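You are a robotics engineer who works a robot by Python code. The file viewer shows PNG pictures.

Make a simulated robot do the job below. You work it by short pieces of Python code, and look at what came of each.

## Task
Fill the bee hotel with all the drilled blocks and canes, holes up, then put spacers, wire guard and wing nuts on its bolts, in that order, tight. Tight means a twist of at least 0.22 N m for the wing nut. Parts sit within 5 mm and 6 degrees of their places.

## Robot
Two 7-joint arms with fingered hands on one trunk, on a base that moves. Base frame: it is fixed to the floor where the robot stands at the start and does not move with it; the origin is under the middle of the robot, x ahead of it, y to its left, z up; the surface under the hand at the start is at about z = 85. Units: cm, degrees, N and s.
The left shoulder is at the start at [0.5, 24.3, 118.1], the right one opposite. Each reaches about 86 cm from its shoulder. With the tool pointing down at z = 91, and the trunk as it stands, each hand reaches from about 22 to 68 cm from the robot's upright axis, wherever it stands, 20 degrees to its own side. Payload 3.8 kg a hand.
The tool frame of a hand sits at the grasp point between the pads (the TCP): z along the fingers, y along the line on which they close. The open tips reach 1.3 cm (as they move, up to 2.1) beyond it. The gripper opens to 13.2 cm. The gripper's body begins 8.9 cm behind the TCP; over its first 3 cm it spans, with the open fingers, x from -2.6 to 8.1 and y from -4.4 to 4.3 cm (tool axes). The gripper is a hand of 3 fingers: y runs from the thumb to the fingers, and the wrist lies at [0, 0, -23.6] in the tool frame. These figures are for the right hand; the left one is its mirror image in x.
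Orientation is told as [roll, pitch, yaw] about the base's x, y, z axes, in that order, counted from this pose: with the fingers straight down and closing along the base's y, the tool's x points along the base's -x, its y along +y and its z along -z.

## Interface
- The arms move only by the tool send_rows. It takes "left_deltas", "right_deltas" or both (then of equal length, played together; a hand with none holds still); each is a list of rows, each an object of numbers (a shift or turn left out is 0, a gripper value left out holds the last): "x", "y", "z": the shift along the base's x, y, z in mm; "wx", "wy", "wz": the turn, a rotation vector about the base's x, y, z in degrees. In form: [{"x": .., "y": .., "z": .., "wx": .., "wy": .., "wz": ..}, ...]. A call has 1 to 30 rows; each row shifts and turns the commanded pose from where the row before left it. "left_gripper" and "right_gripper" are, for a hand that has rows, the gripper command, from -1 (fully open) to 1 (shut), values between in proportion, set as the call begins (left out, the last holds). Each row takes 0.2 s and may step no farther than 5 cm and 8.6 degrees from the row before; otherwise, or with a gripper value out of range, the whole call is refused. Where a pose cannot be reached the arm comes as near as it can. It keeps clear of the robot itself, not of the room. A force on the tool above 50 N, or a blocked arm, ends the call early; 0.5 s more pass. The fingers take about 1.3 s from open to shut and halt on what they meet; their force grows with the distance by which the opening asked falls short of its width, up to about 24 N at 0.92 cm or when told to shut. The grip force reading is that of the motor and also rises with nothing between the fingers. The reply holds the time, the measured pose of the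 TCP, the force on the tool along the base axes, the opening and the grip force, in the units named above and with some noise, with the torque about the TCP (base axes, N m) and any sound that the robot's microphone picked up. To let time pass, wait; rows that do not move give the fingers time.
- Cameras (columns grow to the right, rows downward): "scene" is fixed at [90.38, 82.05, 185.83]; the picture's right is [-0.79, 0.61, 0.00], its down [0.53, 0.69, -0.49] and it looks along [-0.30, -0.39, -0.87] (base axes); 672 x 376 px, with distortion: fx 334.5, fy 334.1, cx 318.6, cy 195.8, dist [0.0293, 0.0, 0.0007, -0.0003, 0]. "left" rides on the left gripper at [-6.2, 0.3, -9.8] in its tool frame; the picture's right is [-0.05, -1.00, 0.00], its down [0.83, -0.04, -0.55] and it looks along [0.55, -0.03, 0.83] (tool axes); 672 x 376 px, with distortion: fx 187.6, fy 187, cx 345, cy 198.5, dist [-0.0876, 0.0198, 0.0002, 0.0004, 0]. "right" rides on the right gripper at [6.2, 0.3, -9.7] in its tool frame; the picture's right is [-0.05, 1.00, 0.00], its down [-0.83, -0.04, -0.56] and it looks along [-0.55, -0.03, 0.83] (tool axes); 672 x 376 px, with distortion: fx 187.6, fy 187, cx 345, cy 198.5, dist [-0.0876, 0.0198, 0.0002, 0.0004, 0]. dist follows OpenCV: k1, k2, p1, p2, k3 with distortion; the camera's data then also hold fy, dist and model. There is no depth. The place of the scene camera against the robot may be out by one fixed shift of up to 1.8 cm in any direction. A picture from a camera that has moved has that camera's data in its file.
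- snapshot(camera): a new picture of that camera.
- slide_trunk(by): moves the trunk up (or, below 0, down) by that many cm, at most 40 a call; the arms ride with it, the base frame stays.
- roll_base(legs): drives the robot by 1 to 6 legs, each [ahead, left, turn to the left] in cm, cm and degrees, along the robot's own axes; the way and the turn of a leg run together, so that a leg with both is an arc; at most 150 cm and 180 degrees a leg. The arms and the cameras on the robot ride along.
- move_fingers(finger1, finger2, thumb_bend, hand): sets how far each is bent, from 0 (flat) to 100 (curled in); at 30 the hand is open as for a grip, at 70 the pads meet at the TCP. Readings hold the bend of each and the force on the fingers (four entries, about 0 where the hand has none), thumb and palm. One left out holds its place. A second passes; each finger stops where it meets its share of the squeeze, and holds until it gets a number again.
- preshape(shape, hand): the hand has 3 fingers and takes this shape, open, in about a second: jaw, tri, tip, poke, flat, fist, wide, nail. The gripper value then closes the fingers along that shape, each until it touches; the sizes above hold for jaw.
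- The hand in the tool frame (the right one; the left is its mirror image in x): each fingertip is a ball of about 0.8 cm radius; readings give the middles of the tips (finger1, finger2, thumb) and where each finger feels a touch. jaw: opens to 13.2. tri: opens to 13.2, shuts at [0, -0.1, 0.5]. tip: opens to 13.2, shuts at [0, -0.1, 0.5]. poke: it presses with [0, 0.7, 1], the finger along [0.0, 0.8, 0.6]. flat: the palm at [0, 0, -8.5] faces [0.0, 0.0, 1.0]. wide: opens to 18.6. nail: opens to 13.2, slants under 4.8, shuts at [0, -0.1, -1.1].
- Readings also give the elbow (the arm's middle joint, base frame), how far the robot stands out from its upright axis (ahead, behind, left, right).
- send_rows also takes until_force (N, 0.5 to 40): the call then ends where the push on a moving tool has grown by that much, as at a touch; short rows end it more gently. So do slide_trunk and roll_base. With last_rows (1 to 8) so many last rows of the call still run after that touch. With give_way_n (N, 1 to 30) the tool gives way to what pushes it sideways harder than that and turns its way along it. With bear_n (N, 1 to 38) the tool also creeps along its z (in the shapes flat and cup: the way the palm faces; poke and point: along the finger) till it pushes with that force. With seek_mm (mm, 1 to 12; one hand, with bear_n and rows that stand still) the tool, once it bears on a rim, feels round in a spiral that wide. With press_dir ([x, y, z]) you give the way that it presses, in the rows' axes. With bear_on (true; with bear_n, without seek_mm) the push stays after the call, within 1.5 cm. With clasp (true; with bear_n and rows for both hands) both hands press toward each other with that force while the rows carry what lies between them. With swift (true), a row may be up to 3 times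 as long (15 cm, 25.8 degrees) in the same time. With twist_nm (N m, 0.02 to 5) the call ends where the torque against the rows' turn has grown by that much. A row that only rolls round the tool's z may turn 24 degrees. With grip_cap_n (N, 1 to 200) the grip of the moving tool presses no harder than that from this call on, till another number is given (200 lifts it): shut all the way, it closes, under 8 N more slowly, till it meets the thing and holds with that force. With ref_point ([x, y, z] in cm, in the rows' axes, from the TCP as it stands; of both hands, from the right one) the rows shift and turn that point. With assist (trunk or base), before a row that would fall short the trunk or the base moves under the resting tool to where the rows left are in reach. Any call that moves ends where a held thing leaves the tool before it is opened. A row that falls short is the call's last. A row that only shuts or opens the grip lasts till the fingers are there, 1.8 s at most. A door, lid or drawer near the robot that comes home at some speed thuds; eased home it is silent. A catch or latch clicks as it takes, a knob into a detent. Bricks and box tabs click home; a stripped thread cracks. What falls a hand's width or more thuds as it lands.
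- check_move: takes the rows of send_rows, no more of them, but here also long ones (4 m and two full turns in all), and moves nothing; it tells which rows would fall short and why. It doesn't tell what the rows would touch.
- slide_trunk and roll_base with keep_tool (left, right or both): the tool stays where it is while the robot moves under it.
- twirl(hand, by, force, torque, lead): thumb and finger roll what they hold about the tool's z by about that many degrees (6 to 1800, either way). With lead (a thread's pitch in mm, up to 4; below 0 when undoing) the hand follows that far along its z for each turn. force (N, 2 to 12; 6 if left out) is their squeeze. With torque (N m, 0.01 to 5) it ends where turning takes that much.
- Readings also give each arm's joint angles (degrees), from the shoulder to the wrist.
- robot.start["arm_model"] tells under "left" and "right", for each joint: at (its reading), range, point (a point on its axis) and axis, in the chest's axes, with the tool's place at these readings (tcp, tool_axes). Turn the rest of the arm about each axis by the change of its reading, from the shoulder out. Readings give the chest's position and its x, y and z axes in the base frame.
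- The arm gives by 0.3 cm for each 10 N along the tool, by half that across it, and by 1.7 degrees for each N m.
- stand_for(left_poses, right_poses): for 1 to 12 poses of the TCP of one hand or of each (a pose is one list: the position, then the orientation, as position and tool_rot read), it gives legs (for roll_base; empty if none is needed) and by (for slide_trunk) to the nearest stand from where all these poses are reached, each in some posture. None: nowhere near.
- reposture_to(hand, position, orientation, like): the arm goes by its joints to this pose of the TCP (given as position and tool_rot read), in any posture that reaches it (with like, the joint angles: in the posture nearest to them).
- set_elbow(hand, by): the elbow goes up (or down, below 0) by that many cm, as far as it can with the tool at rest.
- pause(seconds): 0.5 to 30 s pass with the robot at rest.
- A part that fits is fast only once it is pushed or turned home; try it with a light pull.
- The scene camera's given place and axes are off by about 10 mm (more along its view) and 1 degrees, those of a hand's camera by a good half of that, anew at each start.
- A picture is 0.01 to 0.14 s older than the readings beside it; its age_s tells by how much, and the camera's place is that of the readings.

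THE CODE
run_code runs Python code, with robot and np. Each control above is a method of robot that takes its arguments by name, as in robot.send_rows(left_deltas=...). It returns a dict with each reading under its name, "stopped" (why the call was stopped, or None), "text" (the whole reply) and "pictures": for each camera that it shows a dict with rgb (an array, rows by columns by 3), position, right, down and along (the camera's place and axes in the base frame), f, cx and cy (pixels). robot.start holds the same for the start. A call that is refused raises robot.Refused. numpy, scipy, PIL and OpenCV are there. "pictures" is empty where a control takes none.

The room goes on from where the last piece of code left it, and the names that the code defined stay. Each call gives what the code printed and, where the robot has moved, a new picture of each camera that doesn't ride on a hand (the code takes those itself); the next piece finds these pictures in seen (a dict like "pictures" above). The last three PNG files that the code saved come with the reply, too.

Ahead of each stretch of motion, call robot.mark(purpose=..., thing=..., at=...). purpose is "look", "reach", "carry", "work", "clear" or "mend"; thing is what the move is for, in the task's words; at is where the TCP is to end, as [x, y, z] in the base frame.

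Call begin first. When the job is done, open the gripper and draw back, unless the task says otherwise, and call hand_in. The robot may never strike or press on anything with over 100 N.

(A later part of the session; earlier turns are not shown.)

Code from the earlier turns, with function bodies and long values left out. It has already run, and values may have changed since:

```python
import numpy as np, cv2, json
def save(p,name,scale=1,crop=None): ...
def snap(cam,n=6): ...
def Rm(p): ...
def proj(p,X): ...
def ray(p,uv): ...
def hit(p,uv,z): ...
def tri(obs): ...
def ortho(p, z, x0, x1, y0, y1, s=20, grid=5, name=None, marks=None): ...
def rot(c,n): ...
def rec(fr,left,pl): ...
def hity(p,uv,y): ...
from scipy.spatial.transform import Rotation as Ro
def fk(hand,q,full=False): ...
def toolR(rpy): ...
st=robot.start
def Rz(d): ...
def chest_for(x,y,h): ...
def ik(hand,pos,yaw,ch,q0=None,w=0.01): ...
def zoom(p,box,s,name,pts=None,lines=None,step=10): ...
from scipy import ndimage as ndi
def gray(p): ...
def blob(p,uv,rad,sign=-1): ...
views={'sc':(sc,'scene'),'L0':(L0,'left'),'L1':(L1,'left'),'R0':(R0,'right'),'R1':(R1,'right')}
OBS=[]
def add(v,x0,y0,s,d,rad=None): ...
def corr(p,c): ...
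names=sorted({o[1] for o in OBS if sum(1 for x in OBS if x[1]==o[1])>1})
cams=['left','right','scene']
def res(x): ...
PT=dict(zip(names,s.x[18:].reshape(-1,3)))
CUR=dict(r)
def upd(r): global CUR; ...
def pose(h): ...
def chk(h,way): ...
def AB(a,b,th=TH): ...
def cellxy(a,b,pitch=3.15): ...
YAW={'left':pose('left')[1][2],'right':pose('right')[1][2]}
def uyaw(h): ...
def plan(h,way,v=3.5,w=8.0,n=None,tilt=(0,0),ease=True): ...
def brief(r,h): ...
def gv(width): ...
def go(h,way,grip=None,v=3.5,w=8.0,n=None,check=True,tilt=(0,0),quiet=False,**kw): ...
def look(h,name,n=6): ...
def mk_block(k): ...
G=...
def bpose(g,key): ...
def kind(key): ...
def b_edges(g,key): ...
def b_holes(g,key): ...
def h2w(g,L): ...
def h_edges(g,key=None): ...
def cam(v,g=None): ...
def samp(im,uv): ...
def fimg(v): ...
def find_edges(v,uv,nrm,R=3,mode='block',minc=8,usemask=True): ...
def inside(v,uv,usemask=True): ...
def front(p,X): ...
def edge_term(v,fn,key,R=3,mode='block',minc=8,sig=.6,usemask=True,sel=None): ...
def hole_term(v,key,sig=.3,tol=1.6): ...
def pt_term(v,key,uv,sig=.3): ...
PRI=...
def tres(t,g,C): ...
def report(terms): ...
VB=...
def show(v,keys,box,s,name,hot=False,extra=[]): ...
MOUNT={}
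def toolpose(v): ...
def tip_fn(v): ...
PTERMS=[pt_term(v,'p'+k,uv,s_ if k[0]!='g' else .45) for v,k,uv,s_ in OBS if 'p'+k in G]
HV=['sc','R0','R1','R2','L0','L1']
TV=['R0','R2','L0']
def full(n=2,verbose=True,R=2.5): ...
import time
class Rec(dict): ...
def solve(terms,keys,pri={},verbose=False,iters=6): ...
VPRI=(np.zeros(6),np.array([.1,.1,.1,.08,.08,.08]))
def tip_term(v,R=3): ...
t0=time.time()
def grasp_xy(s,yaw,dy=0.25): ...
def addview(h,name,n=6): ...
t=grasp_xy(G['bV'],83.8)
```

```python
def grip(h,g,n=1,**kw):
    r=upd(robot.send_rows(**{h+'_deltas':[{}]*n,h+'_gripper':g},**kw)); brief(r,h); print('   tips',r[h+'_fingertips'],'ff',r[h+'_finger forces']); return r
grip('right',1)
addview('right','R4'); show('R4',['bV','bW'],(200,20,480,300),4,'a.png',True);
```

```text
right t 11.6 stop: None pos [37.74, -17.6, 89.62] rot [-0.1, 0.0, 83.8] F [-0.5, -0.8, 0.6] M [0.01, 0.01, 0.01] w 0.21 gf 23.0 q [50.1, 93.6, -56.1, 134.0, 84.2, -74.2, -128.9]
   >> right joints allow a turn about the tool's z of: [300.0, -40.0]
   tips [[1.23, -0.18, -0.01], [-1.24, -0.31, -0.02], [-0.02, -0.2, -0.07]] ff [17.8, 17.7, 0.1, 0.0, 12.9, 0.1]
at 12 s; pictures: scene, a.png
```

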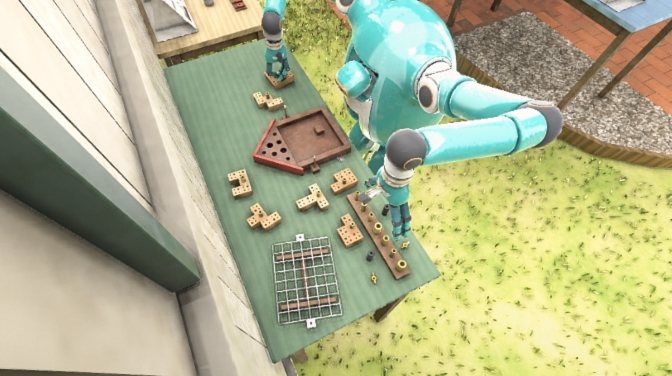

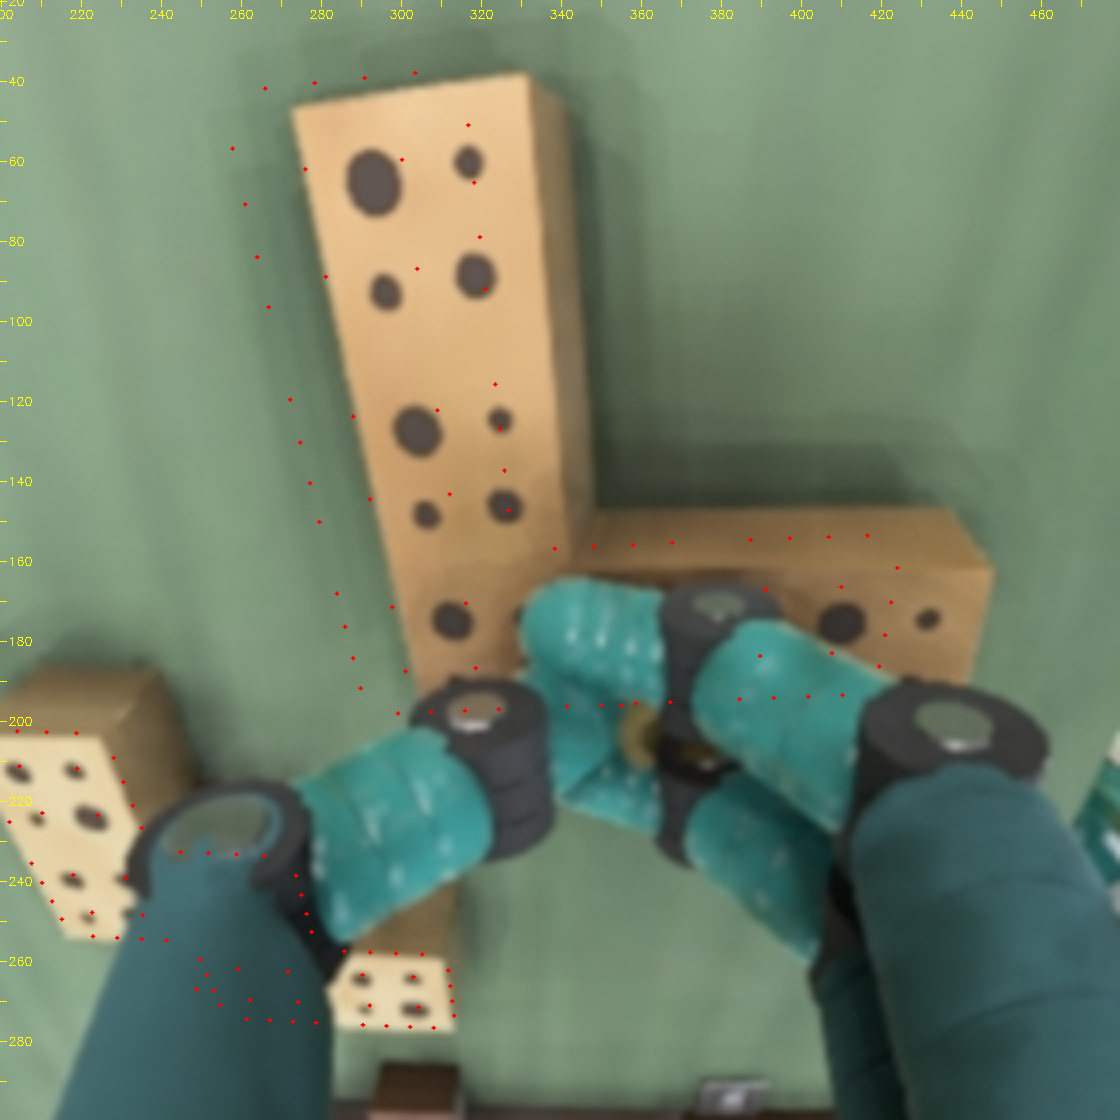

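```python
print(CUR['text'])
zoom(views['R4'][0],(290,140,450,260),9,'a.png');
```

```text
clock: 11.6
left_position: [56.39, 61.81, 115.19]
left_tool_rot: [0.0, 0.0, -10.3]
left_force: [0.1, -0.2, 0.0]
left_mean force: [-0.15, -0.08, 0.0]
left_moment: [0.0, 0.02, 0.04]
left_width: 13.21
left_gripper_force: 0.0
left_shape: jaw
left_bend: [30.0, 30.0, 30.0]
left_finger forces: [0.0, 0.0, 0.0, 0.0, 0.0, 0.0]
left_fingertips: [[-1.18, 7.4, 0.51], [1.24, 7.31, 0.51], [0.03, -7.5, 0.33]]
left_joint angles: [10.8, 119.4, 7.1, 96.6, -59.6, 95.9, -77.5]
left_elbow: [28.3, 71.04, 134.16]
right_position: [37.74, -17.6, 89.62]
right_tool_rot: [-0.1, 0.0, 83.8]
right_force: [-0.5, -0.8, 0.6]
right_mean force: [0.03, -0.08, 0.12]
right_moment: [0.01, 0.01, 0.01]
right_width: 0.21
right_gripper_force: 23.0
right_shape: tip
right_bend: [75.0, 76.0, 72.0]
right_finger forces: [17.8, 17.7, 0.1, 0.0, 12.9, 0.1]
right_fingertips: [[1.23, -0.18, -0.01], [-1.24, -0.31, -0.02], [-0.02, -0.2, -0.07]]
right_touch: [[0.68, 0.99, -0.72], [-0.73, 1.03, -0.8], [0.02, 0.46, -0.23]]
right_joint angles: [50.1, 93.6, -56.1, 134.0, 84.2, -74.2, -128.9]
right_elbow: [15.34, -35.81, 121.46]
right joints allow a turn about the tool's z of: [300.0, -40.0]
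trunk travel left (down, up): [-48.2, 0.0]
robot x, y, heading: [14.71, 20.49, -10.4]
stands out: [42.3, 28.0, 59.2, 62.2]
chest position: [12.99, 20.68, 118.39]
chest axes: [[0.9757, -0.1805, -0.1246], [0.1819, 0.9833, 0.0], [0.1225, -0.0227, 0.9922]]
at 12 s; pictures: a.png
```

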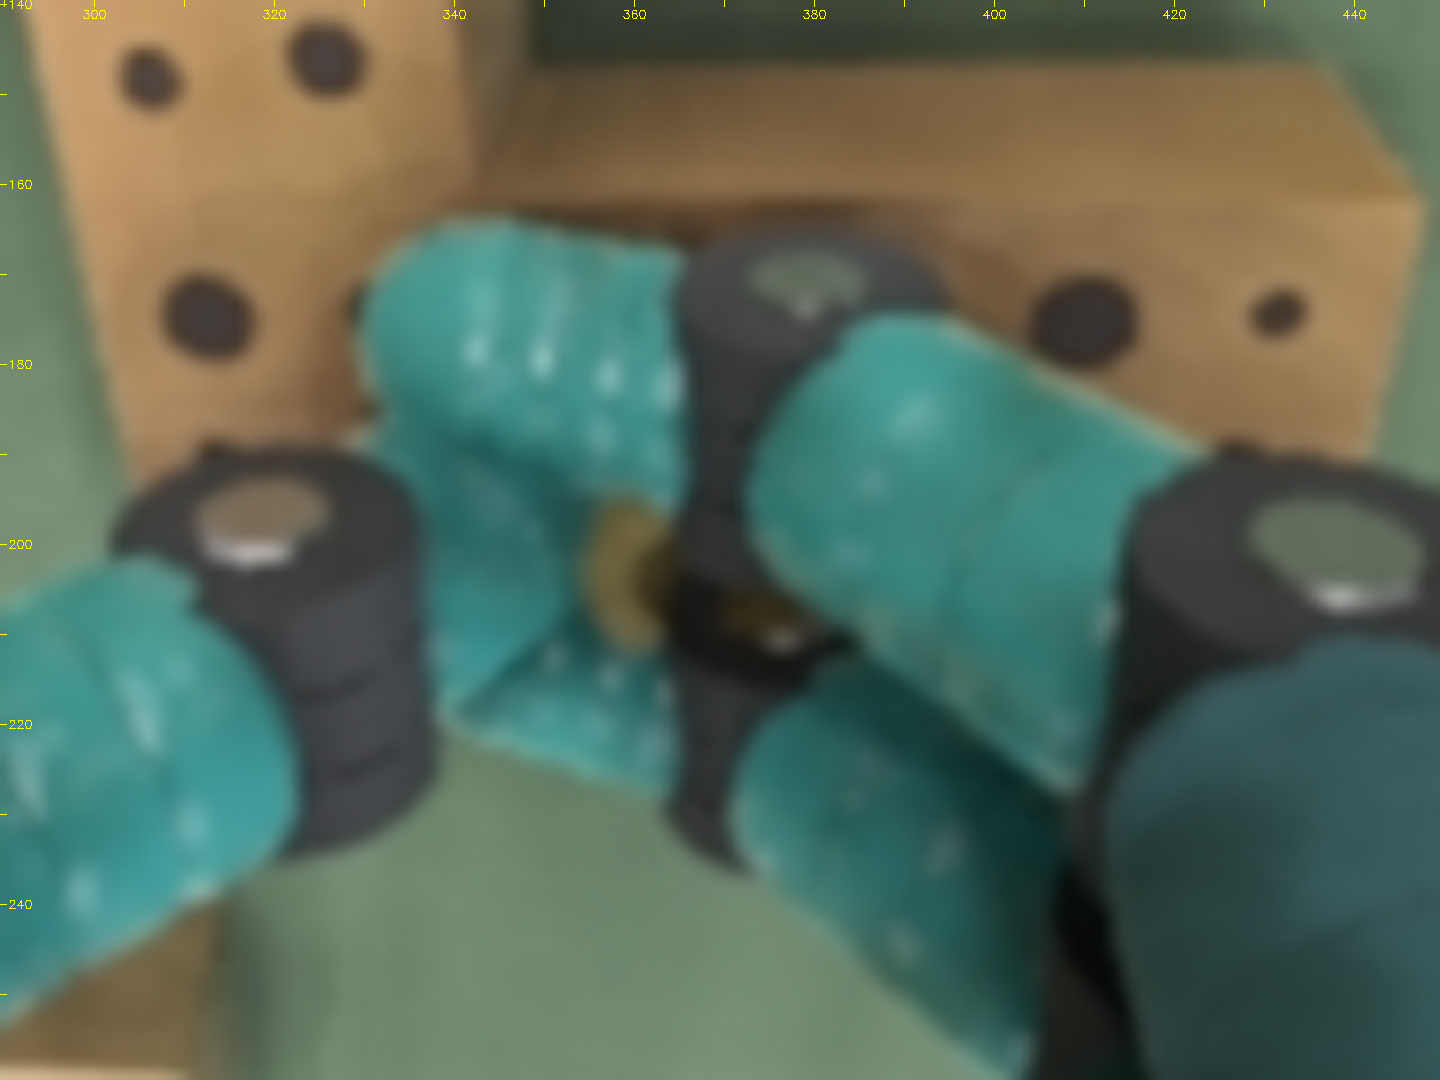

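```python
robot.mark(purpose='mend',thing='V-shaped drilled block',at=[37.7,-17.6,89.7])
r=upd(robot.move_fingers(hand='right',thumb_bend=78)); brief(r,'right'); print(r['right_fingertips'],r['right_finger forces'],r.get('right_touch'),r['right_bend'])
addview('right','R5'); show('R5',['bV'],(200,20,480,300),4,'a.png',False);
```

```text
right t 12.5 stop: None pos [37.71, -17.58, 89.67] rot [-0.1, 0.0, 83.8] F [-0.3, 0.2, 1.8] M [-0.03, -0.03, 0.01] w 0.0 gf 23.1 q [50.1, 93.7, -56.0, 134.1, 84.3, -74.2, -128.9]
[[1.22, -0.23, 0.1], [-1.24, -0.31, -0.02], [-0.05, -0.24, -0.03]] [17.7, 17.9, 0.0, 0.1, 10.9, 0.1] [[0.66, 0.96, -0.69], [-0.7, 0.83, -0.77], [-0.03, 0.29, -0.11]] [75.0, 75.0, 73.0]
at 13 s; pictures: scene, a.png
```

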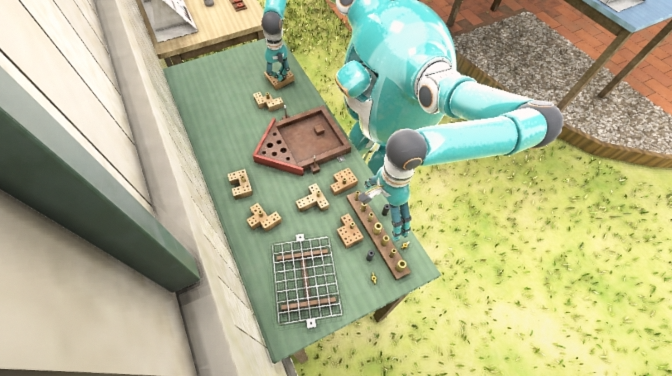

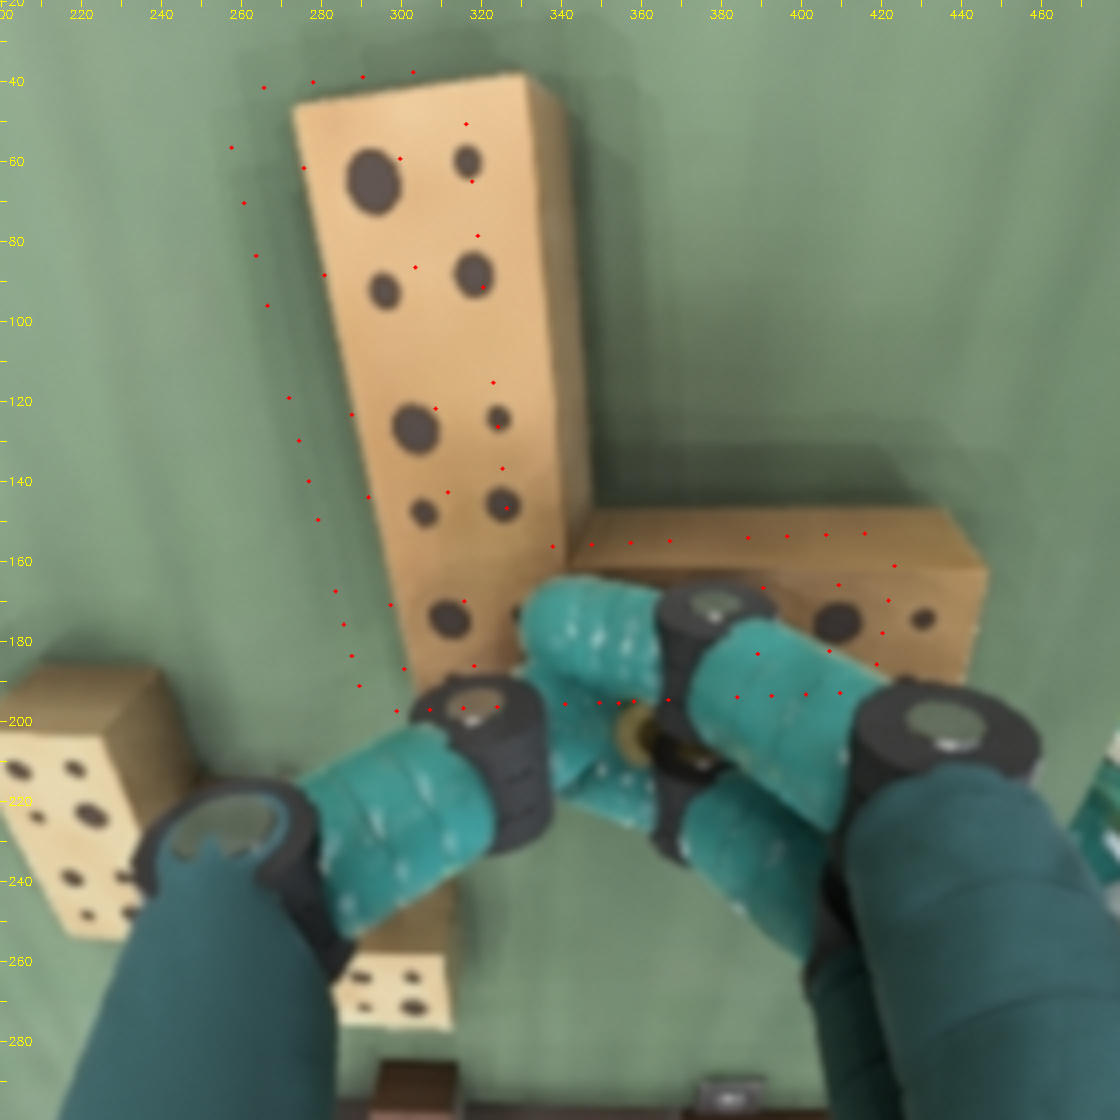

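```python
def fing(h,**kw):
    r=upd(robot.move_fingers(hand=h,**kw)); brief(r,h); print(r[h+'_fingertips'],r[h+'_finger forces'],r.get(h+'_touch'),r[h+'_bend']); return r
fing('right',finger1=58)
addview('right','R5'); show('R5',['bV'],(200,20,480,300),4,'a.png',False);
```

```text
right t 13.4 stop: None pos [37.77, -17.61, 89.66] rot [-0.1, 0.2, 83.9] F [0.7, -0.3, 2.1] M [-0.17, -0.09, 0.09] w 0.13 gf 20.2 q [50.2, 93.6, -56.0, 134.2, 84.0, -74.4, -128.8]
[[1.23, 1.14, 0.53], [-1.15, -0.08, 0.05], [-0.06, -0.03, -0.02]] [16.9, 18.2, 0.0, 0.0, 6.1, 0.0] [[0.68, 1.26, 0.31], [-0.65, 1.48, -1.04], [-0.07, 0.64, -0.13]] [69.0, 74.0, 75.0]
at 13 s; pictures: scene, a.png
```

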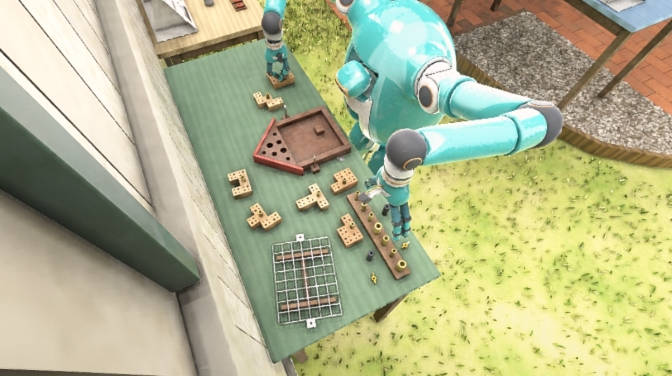

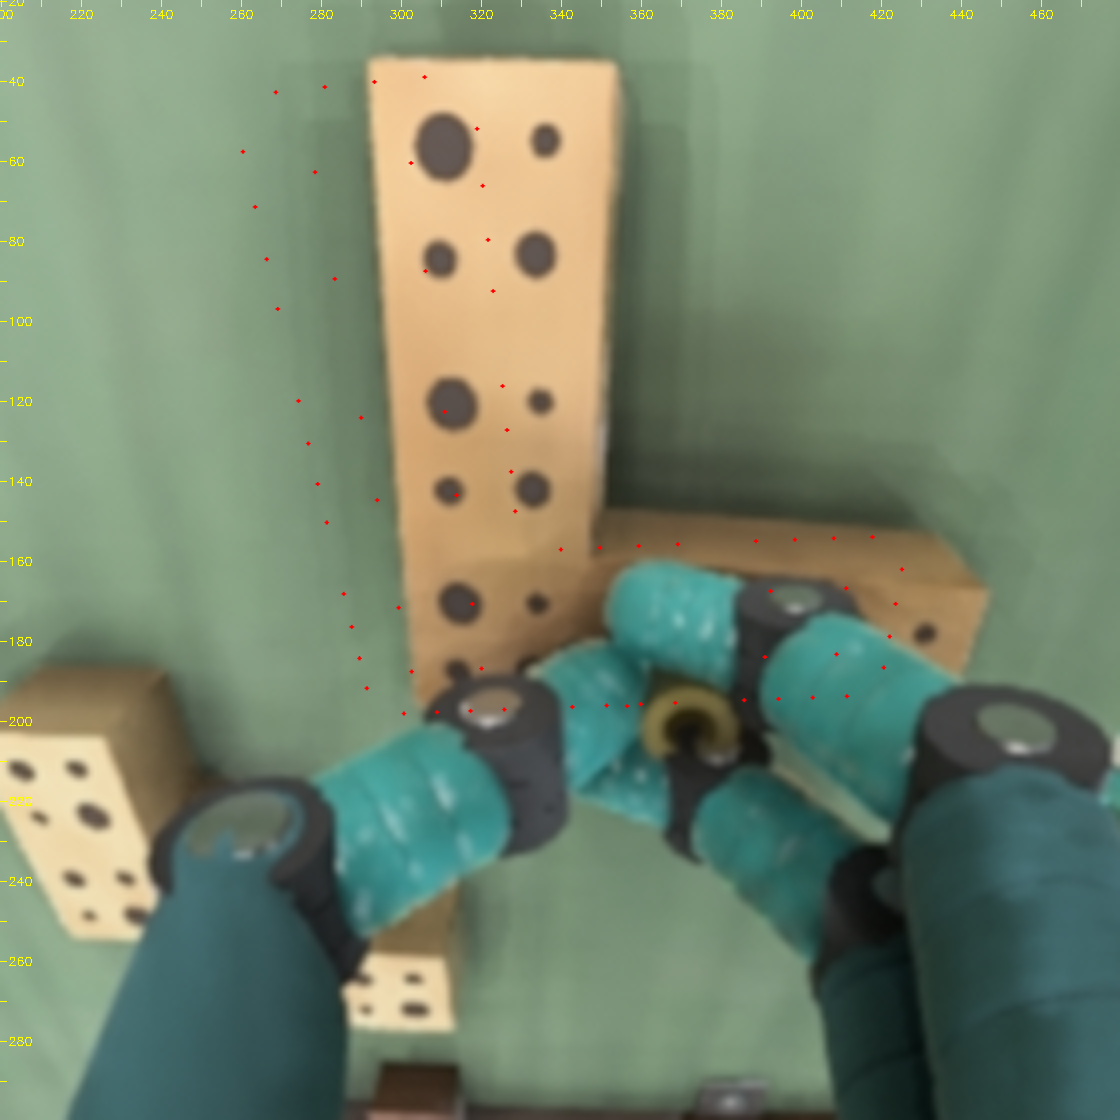

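```python
fing('right',finger1=58)
addview('right','R5'); show('R5',['bV'],(200,20,480,300),4,'a.png',False);
```

```text
right t 14.7 stop: None pos [37.74, -17.55, 89.53] rot [0.0, 0.2, 83.9] F [-0.7, -0.7, 1.0] M [0.0, -0.01, 0.01] w 1.53 gf 0.0 q [50.1, 93.8, -56.1, 134.2, 84.1, -74.3, -128.9]
[[1.18, 3.28, 0.56], [-1.18, -0.65, -0.18], [-0.07, 0.52, -0.17]] [0.0, 0.0, 0.0, 0.1, 0.1, 0.0] None [55.0, 77.0, 74.0]
at 15 s; pictures: scene, a.png
```

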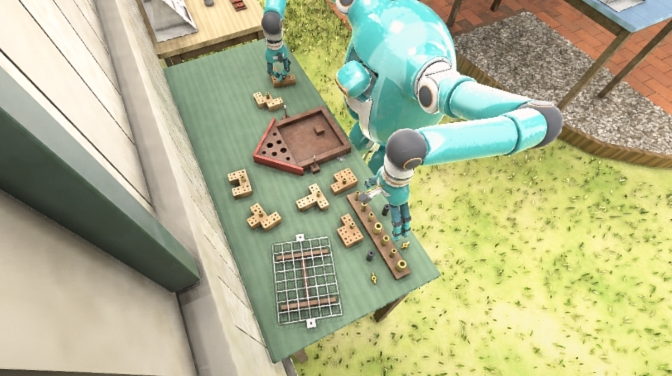

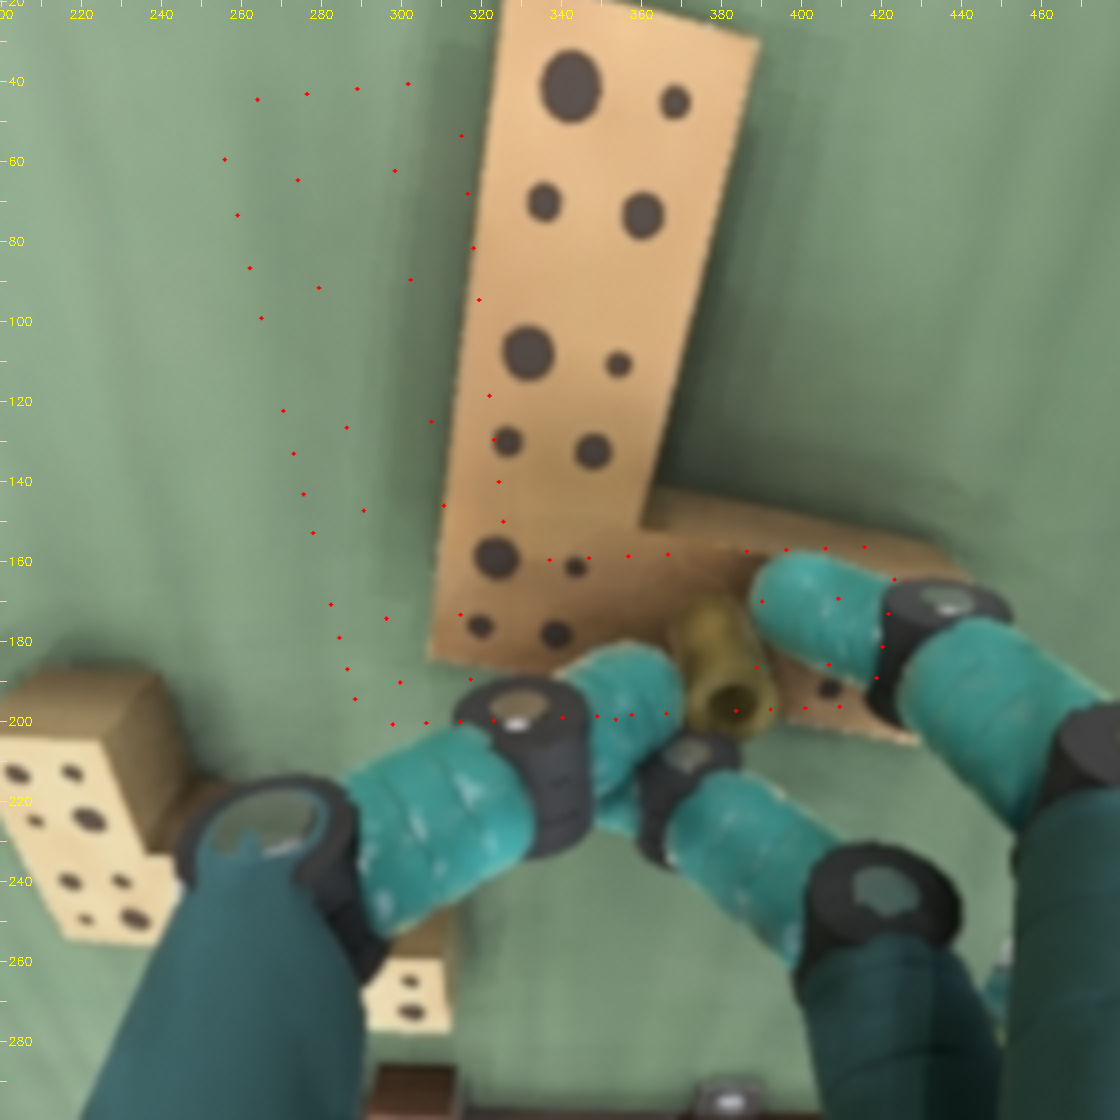

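```python
def coarse(v,key,rx=1.5,rth=25,dx=.15,dth=2.5):
    p=cam(v); im=fimg(v); ch=im[...,0]-.5*im[...,2]; ch=ndi.gaussian_filter(ch,1.0); q0=G[key].copy(); best=(-1e9,None); teal=views[v][0]['teal']
    d=np.arange(-rx,rx+1e-6,dx); D=np.stack(np.meshgrid(d,d),-1).reshape(-1,2); D3=np.hstack([D,np.zeros((len(D),1))])
    for th in np.arange(-rth,rth+1e-6,dth):
        g=dict(G); g[key]=q0.copy(); g[key][2]+=th; X,Tg,N=b_edges(g,key); Hh=b_holes(g,key)[:-1]
        def val(Y):
            uv=proj(p,Y[None]+D3[:,None]); ii=np.clip(np.round(uv).astype(int),0,[671,375]); ok=~teal[ii[...,1],ii[...,0]]&(uv[...,0]>0)&(uv[...,0]<671)&(uv[...,1]>0)&(uv[...,1]<375)
            return ch[ii[...,1],ii[...,0]],ok
        a,o1=val(X-.18*N); b,o2=val(X+.18*N); h0,o3=val(Hh); h1,o4=val(Hh+np.array([.45,.3,0]))
        s=(np.clip(a-b,-20,50)*(o1&o2)).sum(1)+(np.clip(h1-h0,-20,60)*(o3&o4)).sum(1); i=s.argmax()
        if s[i]>best[0]: best=(s[i],(D[i],th))
    G[key][:2]+=best[1][0]; G[key][2]+=best[1][1]
def fitblock(vs,key,search=None,Rs=(5,3,2.5),pri={}):
    if isinstance(vs,str): vs=[vs]
    if search: coarse(vs[0],key,*search)
    for R in Rs:
        terms=[edge_term(v,b_edges,key,R) for v in vs]+[hole_term(v,key,.6,R) for v in vs]
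        solve(terms,[key],pri,verbose=(R==Rs[-1]))
    report(terms)
VB['R3']=['bV','bW']; HV.append('R3'); VB['R5']=['bV2','bW']; HV.append('R5')
G['bV2']=np.array([35.9,-17.8,-22.]); fitblock('R5','bV2',(1,12))
terms=full(2,verbose=['zb','stubh','hot','inn','right','left','bV2','bW','zr','pitch','inset','eb','vR3','vR5'])
show('R5',['bV2','bW'],(200,0,480,376),3,'a.png',True)
def intool(v,X):
    P_,T=toolpose(v); return (np.asarray(X)-P_)@T
print(intool('R5',[*G['bV2'][:2],G['zb'][0]+G['stubh'][0]]))
```

```text
bV2 [ 35.69 -17.55 -20.01] +- [0.01 0.01 0.13]
R5/bV2/e n31 0.46; R5/bV2/p n28 0.92
pitch [3.2] +- [0.01]
inset [0.06] +- [0.01]
hoff [0.65] +- [0.]
zb [87.82] +- [0.12]
stubh [2.42] +- [0.02]
hot [ 45.1   14.19 -10.72] +- [0.04 0.04 0.1 ]
inn [9.62] +- [0.01]
wall [2.03 2.12] +- [0.02 0.02]
zr [88.4] +- [0.12]
tipr [0.73] +- [0.05]
fix [ 1.54 88.39] +- [0.01 0.12]
left [ 0.04 -0.54  0.14  0.29  0.79  0.1 ] +- [0.12 0.1  0.09 0.09 0.1  0.12]
right [ 0.31  0.36  0.33 -0.08  0.06 -0.08] +- [0.06 0.07 0.08 0.05 0.07 0.11]
scene [-0.08  0.71  0.58  0.16 -0.53 -1.1 ] +- [0.07 0.12 0.08 0.27 0.15 0.21]
bV0 [ 33.58 -25.31 -10.83] +- [0.06 0.07 0.22]
bV [ 37.4  -17.66  -5.93] +- [0.04 0.05 0.14]
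bW [ 47.02 -11.98 -10.73] +- [0.04 0.04 0.14]
bU [ 75.01  16.51 -16.76] +- [0.07 0.06 0.38]
bF [77.24 31.59 -0.09] +- [0.08 0.07 0.32]
bT [57.61 36.8  -8.89] +- [0.06 0.06 0.18]
bP1 [47.47 38.11 -7.05] +- [0.06 0.05 0.18]
bP2 [55.95 52.71 -9.27] +- [0.08 0.07 0.19]
eb [0.23 0.22 0.15] +- [0.06 0.05 0.04]
pbL [51.42 26.19 93.68] +- [0.09 0.1  0.19]
pbR [46.59  0.75 93.73] +- [0.09 0.14 0.22]
pc0 [47.64 45.14 91.05] +- [0.07 0.06 0.12]
pc1 [48.47 49.56 91.06] +- [0.07 0.07 0.12]
pc2 [49.32 53.97 91.07] +- [0.08 0.08 0.12]
pc3 [50.26 58.31 91.05] +- [0.09 0.08 0.13]
pc4 [50.97 62.78 90.95] +- [0.17 0.09 0.42]
pc5 [51.8  67.21 90.9 ] +- [0.14 0.1  0.33]
pc6 [52.68 71.59 91.07] +- [0.13 0.11 0.27]
pg0 [57.61 18.21 88.4 ] +- [0.07 0.07 0.14]
pg1 [56.84 14.06 88.39] +- [0.07 0.07 0.14]
pg2 [56.07  9.93 88.39] +- [0.07 0.08 0.14]
pg3 [55.3   5.8  88.38] +- [0.09 0.09 0.19]
pg4 [60.41 13.49 88.42] +- [0.07 0.08 0.14]
pg5 [59.54  9.18 88.46] +- [0.1  0.09 0.19]
pg6 [63.13 10.76 88.46] +- [0.12 0.09 0.19]
pnA [45.79 67.2  86.52] +- [0.09 0.1  0.17]
pnB [60.75 69.31 86.03] +- [0.11 0.1  0.28]
pspA [42.94 54.57 90.17] +- [0.08 0.07 0.16]
pspB [57.46 63.52 90.11] +- [0.09 0.09 0.13]
vL0 [-0.04  0.03 -0.04  0.04 -0.06 -0.03] +- [0.09 0.08 0.08 0.06 0.07 0.07]
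vL1 [ 0.04 -0.05  0.05 -0.03  0.09  0.03] +- [0.09 0.08 0.08 0.06 0.07 0.07]
vR0 [ 0.04  0.04 -0.09  0.05  0.07  0.06] +- [0.08 0.06 0.06 0.05 0.05 0.04]
vR1 [-0.06  0.14 -0.04 -0.01 -0.03  0.06] +- [0.07 0.06 0.06 0.06 0.06 0.04]
vR2 [-0.02 -0.08  0.05 -0.04 -0.04  0.01] +- [0.06 0.07 0.07 0.05 0.04 0.05]
vR3 [-0.01 -0.07  0.07 -0.01 -0.07 -0.09] +- [0.06 0.07 0.07 0.05 0.04 0.04]
vR5 [ 0.06 -0.    0.02  0.01  0.07 -0.03] +- [0.06 0.07 0.07 0.05 0.04 0.04]
bV2 [ 35.69 -17.53 -20.2 ] +- [0.05 0.05 0.15]
sc/bV0/e n45 0.08; sc/bW/e n46 0.13; sc/bU/e n48 0.09; sc/bF/e n48 0.08; sc/bT/e n48 0.07; sc/bP1/e n40 0.08; sc/bP2/e n40 0.09; sc2/bV/e n46 0.10; R0/bV0/e n46 0.19; R0/bW/e n34 0.06; R1/bW/e n46 0.13; R1/bU/e n47 0.17; R1/bF/e n48 0.14; R1/bT/e n45 0.13; R1/bP1/e n39 0.11; R1/bP2/e n40 0.10; R2/bV/e n34 0.17; R2/bW/e n28 0.16; L0/bP1/e n29 0.12; L1/bT/e n48 0.11; L1/bP1/e n40 0.08; L1/bP2/e n40 0.12; R3/bV/e n28 0.14; R3/bW/e n28 0.10; R5/bV2/e n32 0.16; R5/bW/e n28 0.08; sc/bV0/p n16 0.10; sc/bW/p n14 0.20; sc/bU/p n24 0.12; sc/bF/p n30 0.18; sc/bT/p n30 0.13; sc/bP1/p n30 0.14; sc/bP2/p n32 0.14; sc2/bV/p n16 0.14; R0/bV0/p n34 0.27; R0/bW/p n22 0.26; R1/bW/p n34 0.26; R1/bU/p n22 0.12; R1/bF/p n24 0.23; R1/bT/p n34 0.28; R1/bP1/p n34 0.43; R1/bP2/p n32 0.20; R2/bV/p n22 0.38; R2/bW/p n18 0.16; L0/bP1/p n28 0.31; L1/bT/p n34 0.25; L1/bP1/p n34 0.20; L1/bP2/p n34 0.30; R3/bV/p n18 0.62; R3/bW/p n20 0.43; R5/bV2/p n24 0.82; R5/bW/p n20 0.45; sc/hot/e n128 0.15; R0/hot/e n123 0.14; R1/hot/e n95 0.15; R2/hot/e n107 0.23; L0/hot/e n104 0.17; L1/hot/e n127 0.24; R3/hot/e n104 0.22; R5/hot/e n88 0.17; R0/tip/e n33 1.31; R2/tip/e n33 0.81; L0/tip/e n30 0.43; R1/pts/p n26 0.09; L1/pts/p n32 0.05; R0/pts/p n22 0.12; L0/pts/p n8 0.04; sc/pts/p n40 0.06
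[ 0.09549105  2.05713907 -0.79145169]
at 15 s; pictures: a.png
```

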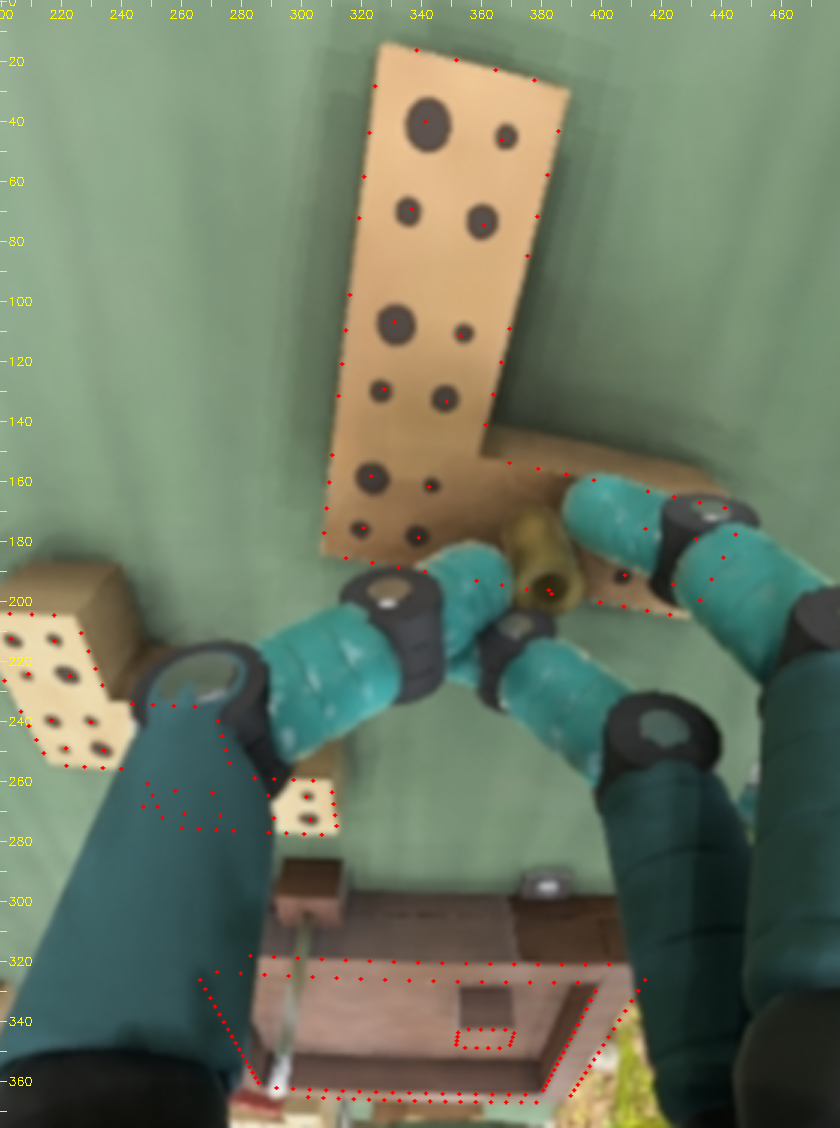

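```python
G['bV3']=np.array([36.5,-17.5,-7.5,87.82,0,0]); fitblock('R4','bV3',(1,6)); o,R=bpose(G,'bV3'); print(intool('R4',o+R@[0,0,2.42]))
p,o=pose('right'); yaw=69.5
sh=(toolR(o)@[-.3,0,0])
t=grasp_xy(G['bV2'],yaw)+(toolR([0,0,yaw])@[.15,0,0])[:2]
rows=[dict(x=sh[0]*10,y=sh[1]*10,z=3),{},{}]
CUR['right_position']=list(p+sh+[0,0,.3])
rows+=plan('right',[[t[0],t[1],89.75,yaw]],v=1.0,w=5)
robot.mark(purpose='mend',thing='V-shaped drilled block',at=[t[0],t[1],89.75])
r=upd(robot.send_rows(right_deltas=rows,right_gripper=gv(4.6))); YAW['right']=yaw; brief(r,'right')
addview('right','R6'); fitblock('R6','bV2',(1,6)); print(intool('R6',[*G['bV2'][:2],90.24])); show('R6',['bV2','bW'],(200,0,480,376),3,'a.png',True);
```

```text
bV3 [ 36.42 -17.49  -4.46  88.63   1.63   8.4 ] +- [0.02 0.02 0.16 0.03 0.59 0.47]
R4/bV3/e n26 0.16; R4/bV3/p n22 0.84
[ 0.12098715  1.06557923 -1.39925437]
right t 16.3 stop: None pos [35.93, -17.89, 89.9] rot [-0.1, 0.3, 69.6] F [-0.5, -0.2, -0.3] M [0.01, 0.01, -0.02] w 4.71 gf 0.0 q [47.9, 97.5, -55.5, 137.4, 84.2, -72.0, -114.6]
   >> right joints allow a turn about the tool's z of: [280.0, -50.0]
bV2 [ 36.5  -17.61 -22.95] +- [0.01 0.01 0.15]
R6/bV2/e n32 0.14; R6/bV2/p n24 0.76
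[-0.46449204 -0.40290716 -0.42666832]
at 16 s; pictures: scene, a.png
```

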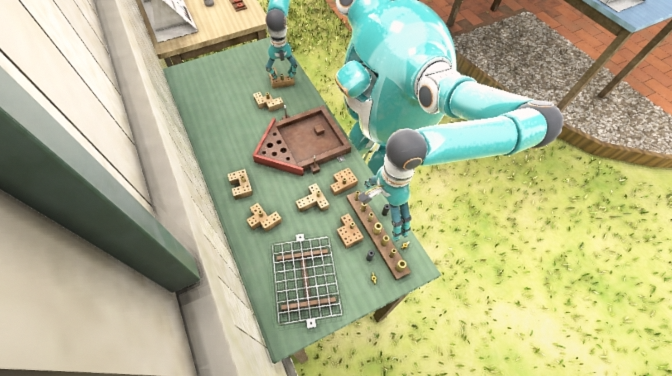

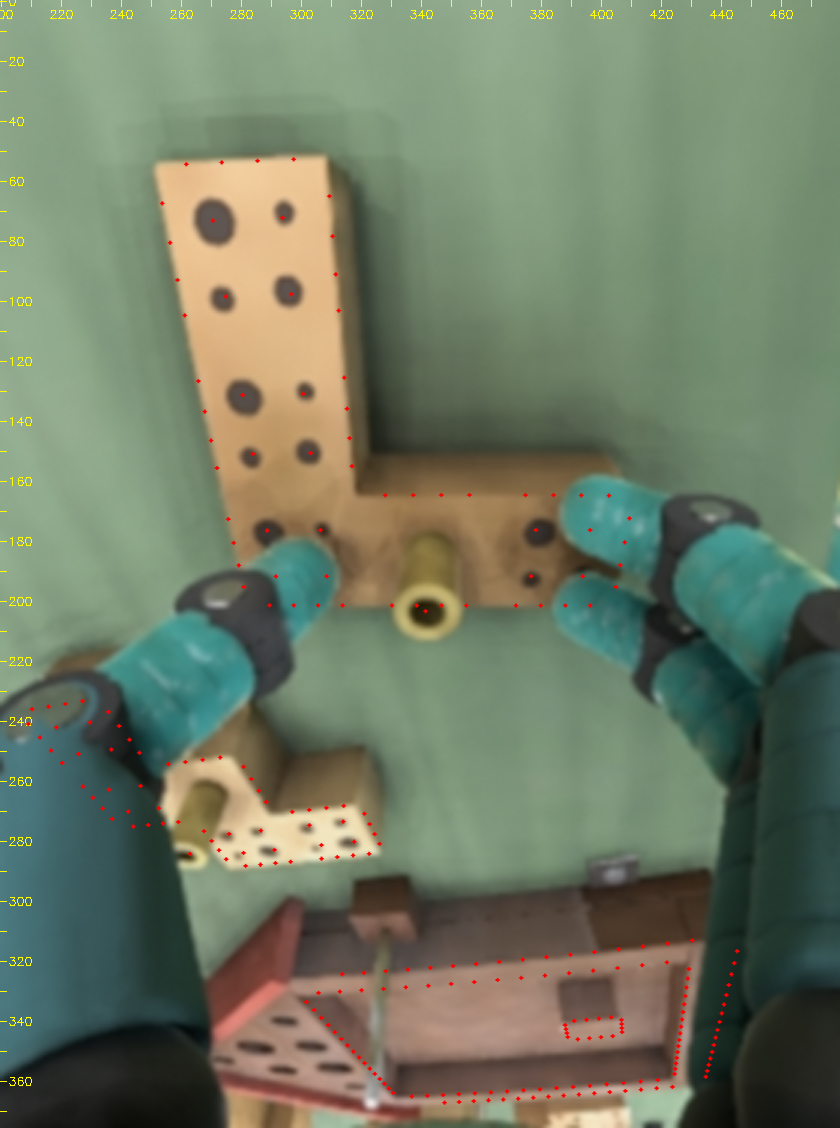

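```python
t=grasp_xy(G['bV2'],69.5,0.25)
go('right',[[t[0],t[1],89.7,69.5]],v=.5,grip=gv(2.6))
grip('right',gv(0.15),grip_cap_n=7)
print(CUR.get('right_touch'))
addview('right','R7'); G['bVh']=np.array([*G['bV2'],87.82,0,0]); fitblock('R7','bVh',(.8,6)); o,R=bpose(G,'bVh'); print(intool('R7',o+R@[0,0,2.42])); show('R7',['bVh','bW'],(200,0,480,376),3,'a.png',True);
```

```text
right t 17.2 stop: None pos [36.75, -17.59, 89.65] rot [0.2, -0.4, 69.7] F [0.2, 0.5, -0.4] M [0.03, -0.02, 0.03] w 2.94 gf 1.8 q [48.5, 95.7, -55.4, 135.7, 84.6, -72.6, -115.1]
   >> right joints allow a turn about the tool's z of: [280.0, -50.0]
right t 18.7 stop: None pos [36.77, -17.6, 89.64] rot [0.2, -0.4, 69.7] F [0.3, 0.5, -0.8] M [0.02, 0.01, 0.01] w 0.22 gf 4.8 q [48.5, 95.7, -55.4, 135.7, 84.6, -72.6, -115.1]
   >> right joints allow a turn about the tool's z of: [280.0, -50.0]
   tips [[1.19, 0.9, 0.66], [-1.22, 1.01, 0.5], [-0.01, -1.02, 0.42]] ff [3.8, 2.7, 0.0, 0.0, 5.3, 0.1]
[[0.63, 0.64, 0.65], [-0.64, 0.6, 0.47], [0.0, -0.37, 0.48]]
bVh [ 36.41 -17.54 -22.69  87.97   0.53  -0.05] +- [0.02 0.01 0.16 0.04 0.54 0.44]
R7/bVh/e n31 0.14; R7/bVh/p n22 0.84
[ 0.09413838  0.38075283 -0.71367537]
at 19 s; pictures: scene, a.png
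```

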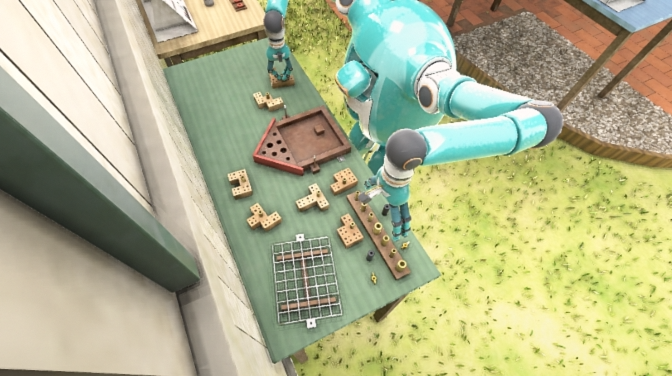

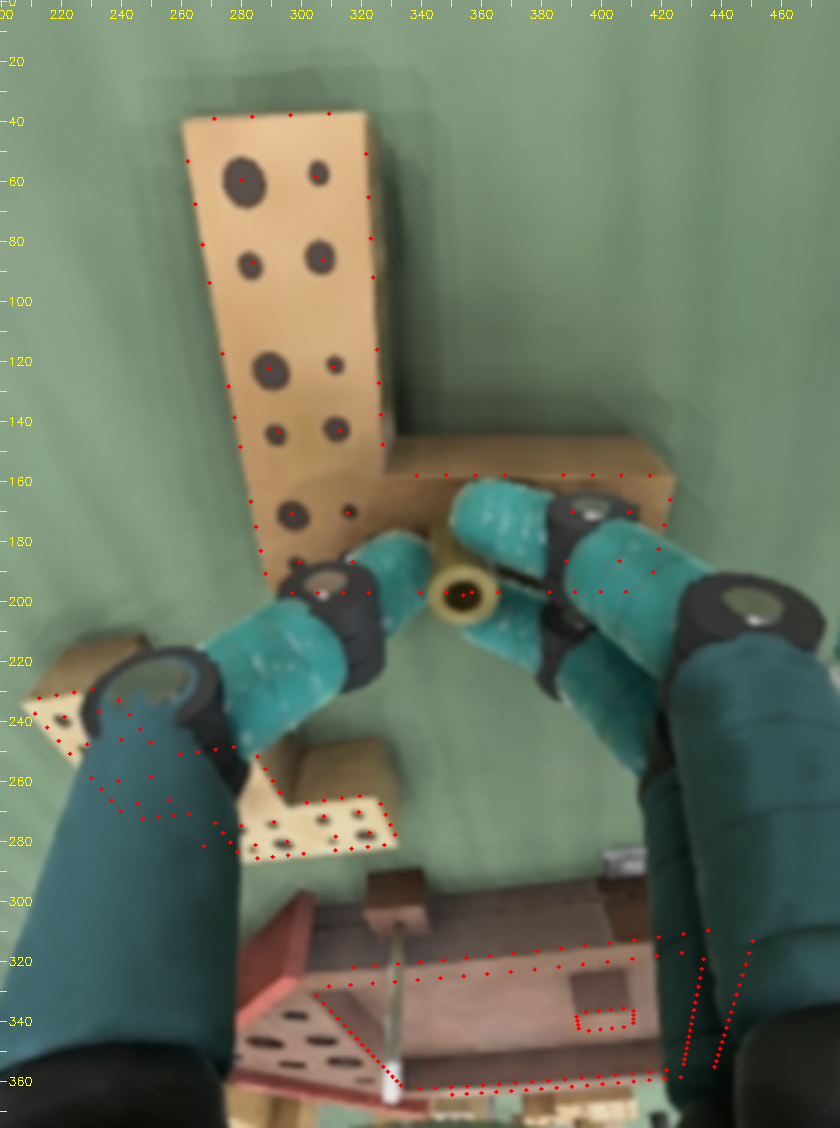

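```python
grip('right',1,grip_cap_n=7.9); print(CUR.get('right_touch'))
p,o=pose('right')
robot.mark(purpose='carry',thing='V-shaped drilled block',at=[37.2,14.1,90.3])
if CUR['right_fingertips'][0][1]>0.5:
    go('right',[[p[0]+.3,p[1]+.3,94,69.7]],v=1.2); print(CUR['right_fingertips'],CUR['right_finger forces'])
    addview('right','R8'); G['bVh'][3]+=4.35; G['bVh'][:2]+=.3; fitblock('R8','bVh',(.8,6)); o,R=bpose(G,'bVh'); print(intool('R8',o+R@[0,0,2.42])); show('R8',['bVh','bW'],(200,0,480,376),3,'a.png',True);
```

```text
right t 19.0 stop: None pos [36.76, -17.59, 89.64] rot [0.2, -0.4, 69.7] F [-0.1, 0.8, 0.3] M [0.03, 0.01, -0.01] w 0.19 gf 5.7 q [48.5, 95.7, -55.4, 135.7, 84.6, -72.7, -115.1]
   >> right joints allow a turn about the tool's z of: [280.0, -50.0]
   tips [[1.19, 0.9, 0.66], [-1.22, 1.01, 0.5], [-0.01, -1.02, 0.42]] ff [3.7, 2.5, 0.0, 0.0, 5.0, 0.0]
[[0.7, 0.51, 0.63], [-0.57, 0.65, 0.53], [0.02, -0.42, 0.4]]
right t 20.3 stop: None pos [37.08, -17.28, 94.03] rot [-0.2, 0.2, 69.7] F [0.9, 0.8, 0.1] M [0.01, 0.04, -0.01] w 0.19 gf 7.8 q [53.1, 98.1, -51.5, 137.0, 91.7, -77.3, -115.3]
   >> right joints allow a turn about the tool's z of: [280.0, -50.0]
[[1.19, 0.9, 0.66], [-1.22, 1.01, 0.5], [-0.01, -1.02, 0.42]] [4.9, 4.3, 0.0, 0.0, 7.0, 0.0]
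bVh [ 36.73 -17.17 -24.37  92.24   4.02  -2.06] +- [0.02 0.02 0.21 0.06 0.68 0.54]
R8/bVh/e n25 0.16; R8/bVh/p n22 0.75
[ 0.1902089   0.39778684 -0.73720166]
at 20 s; pictures: scene, a.png
```

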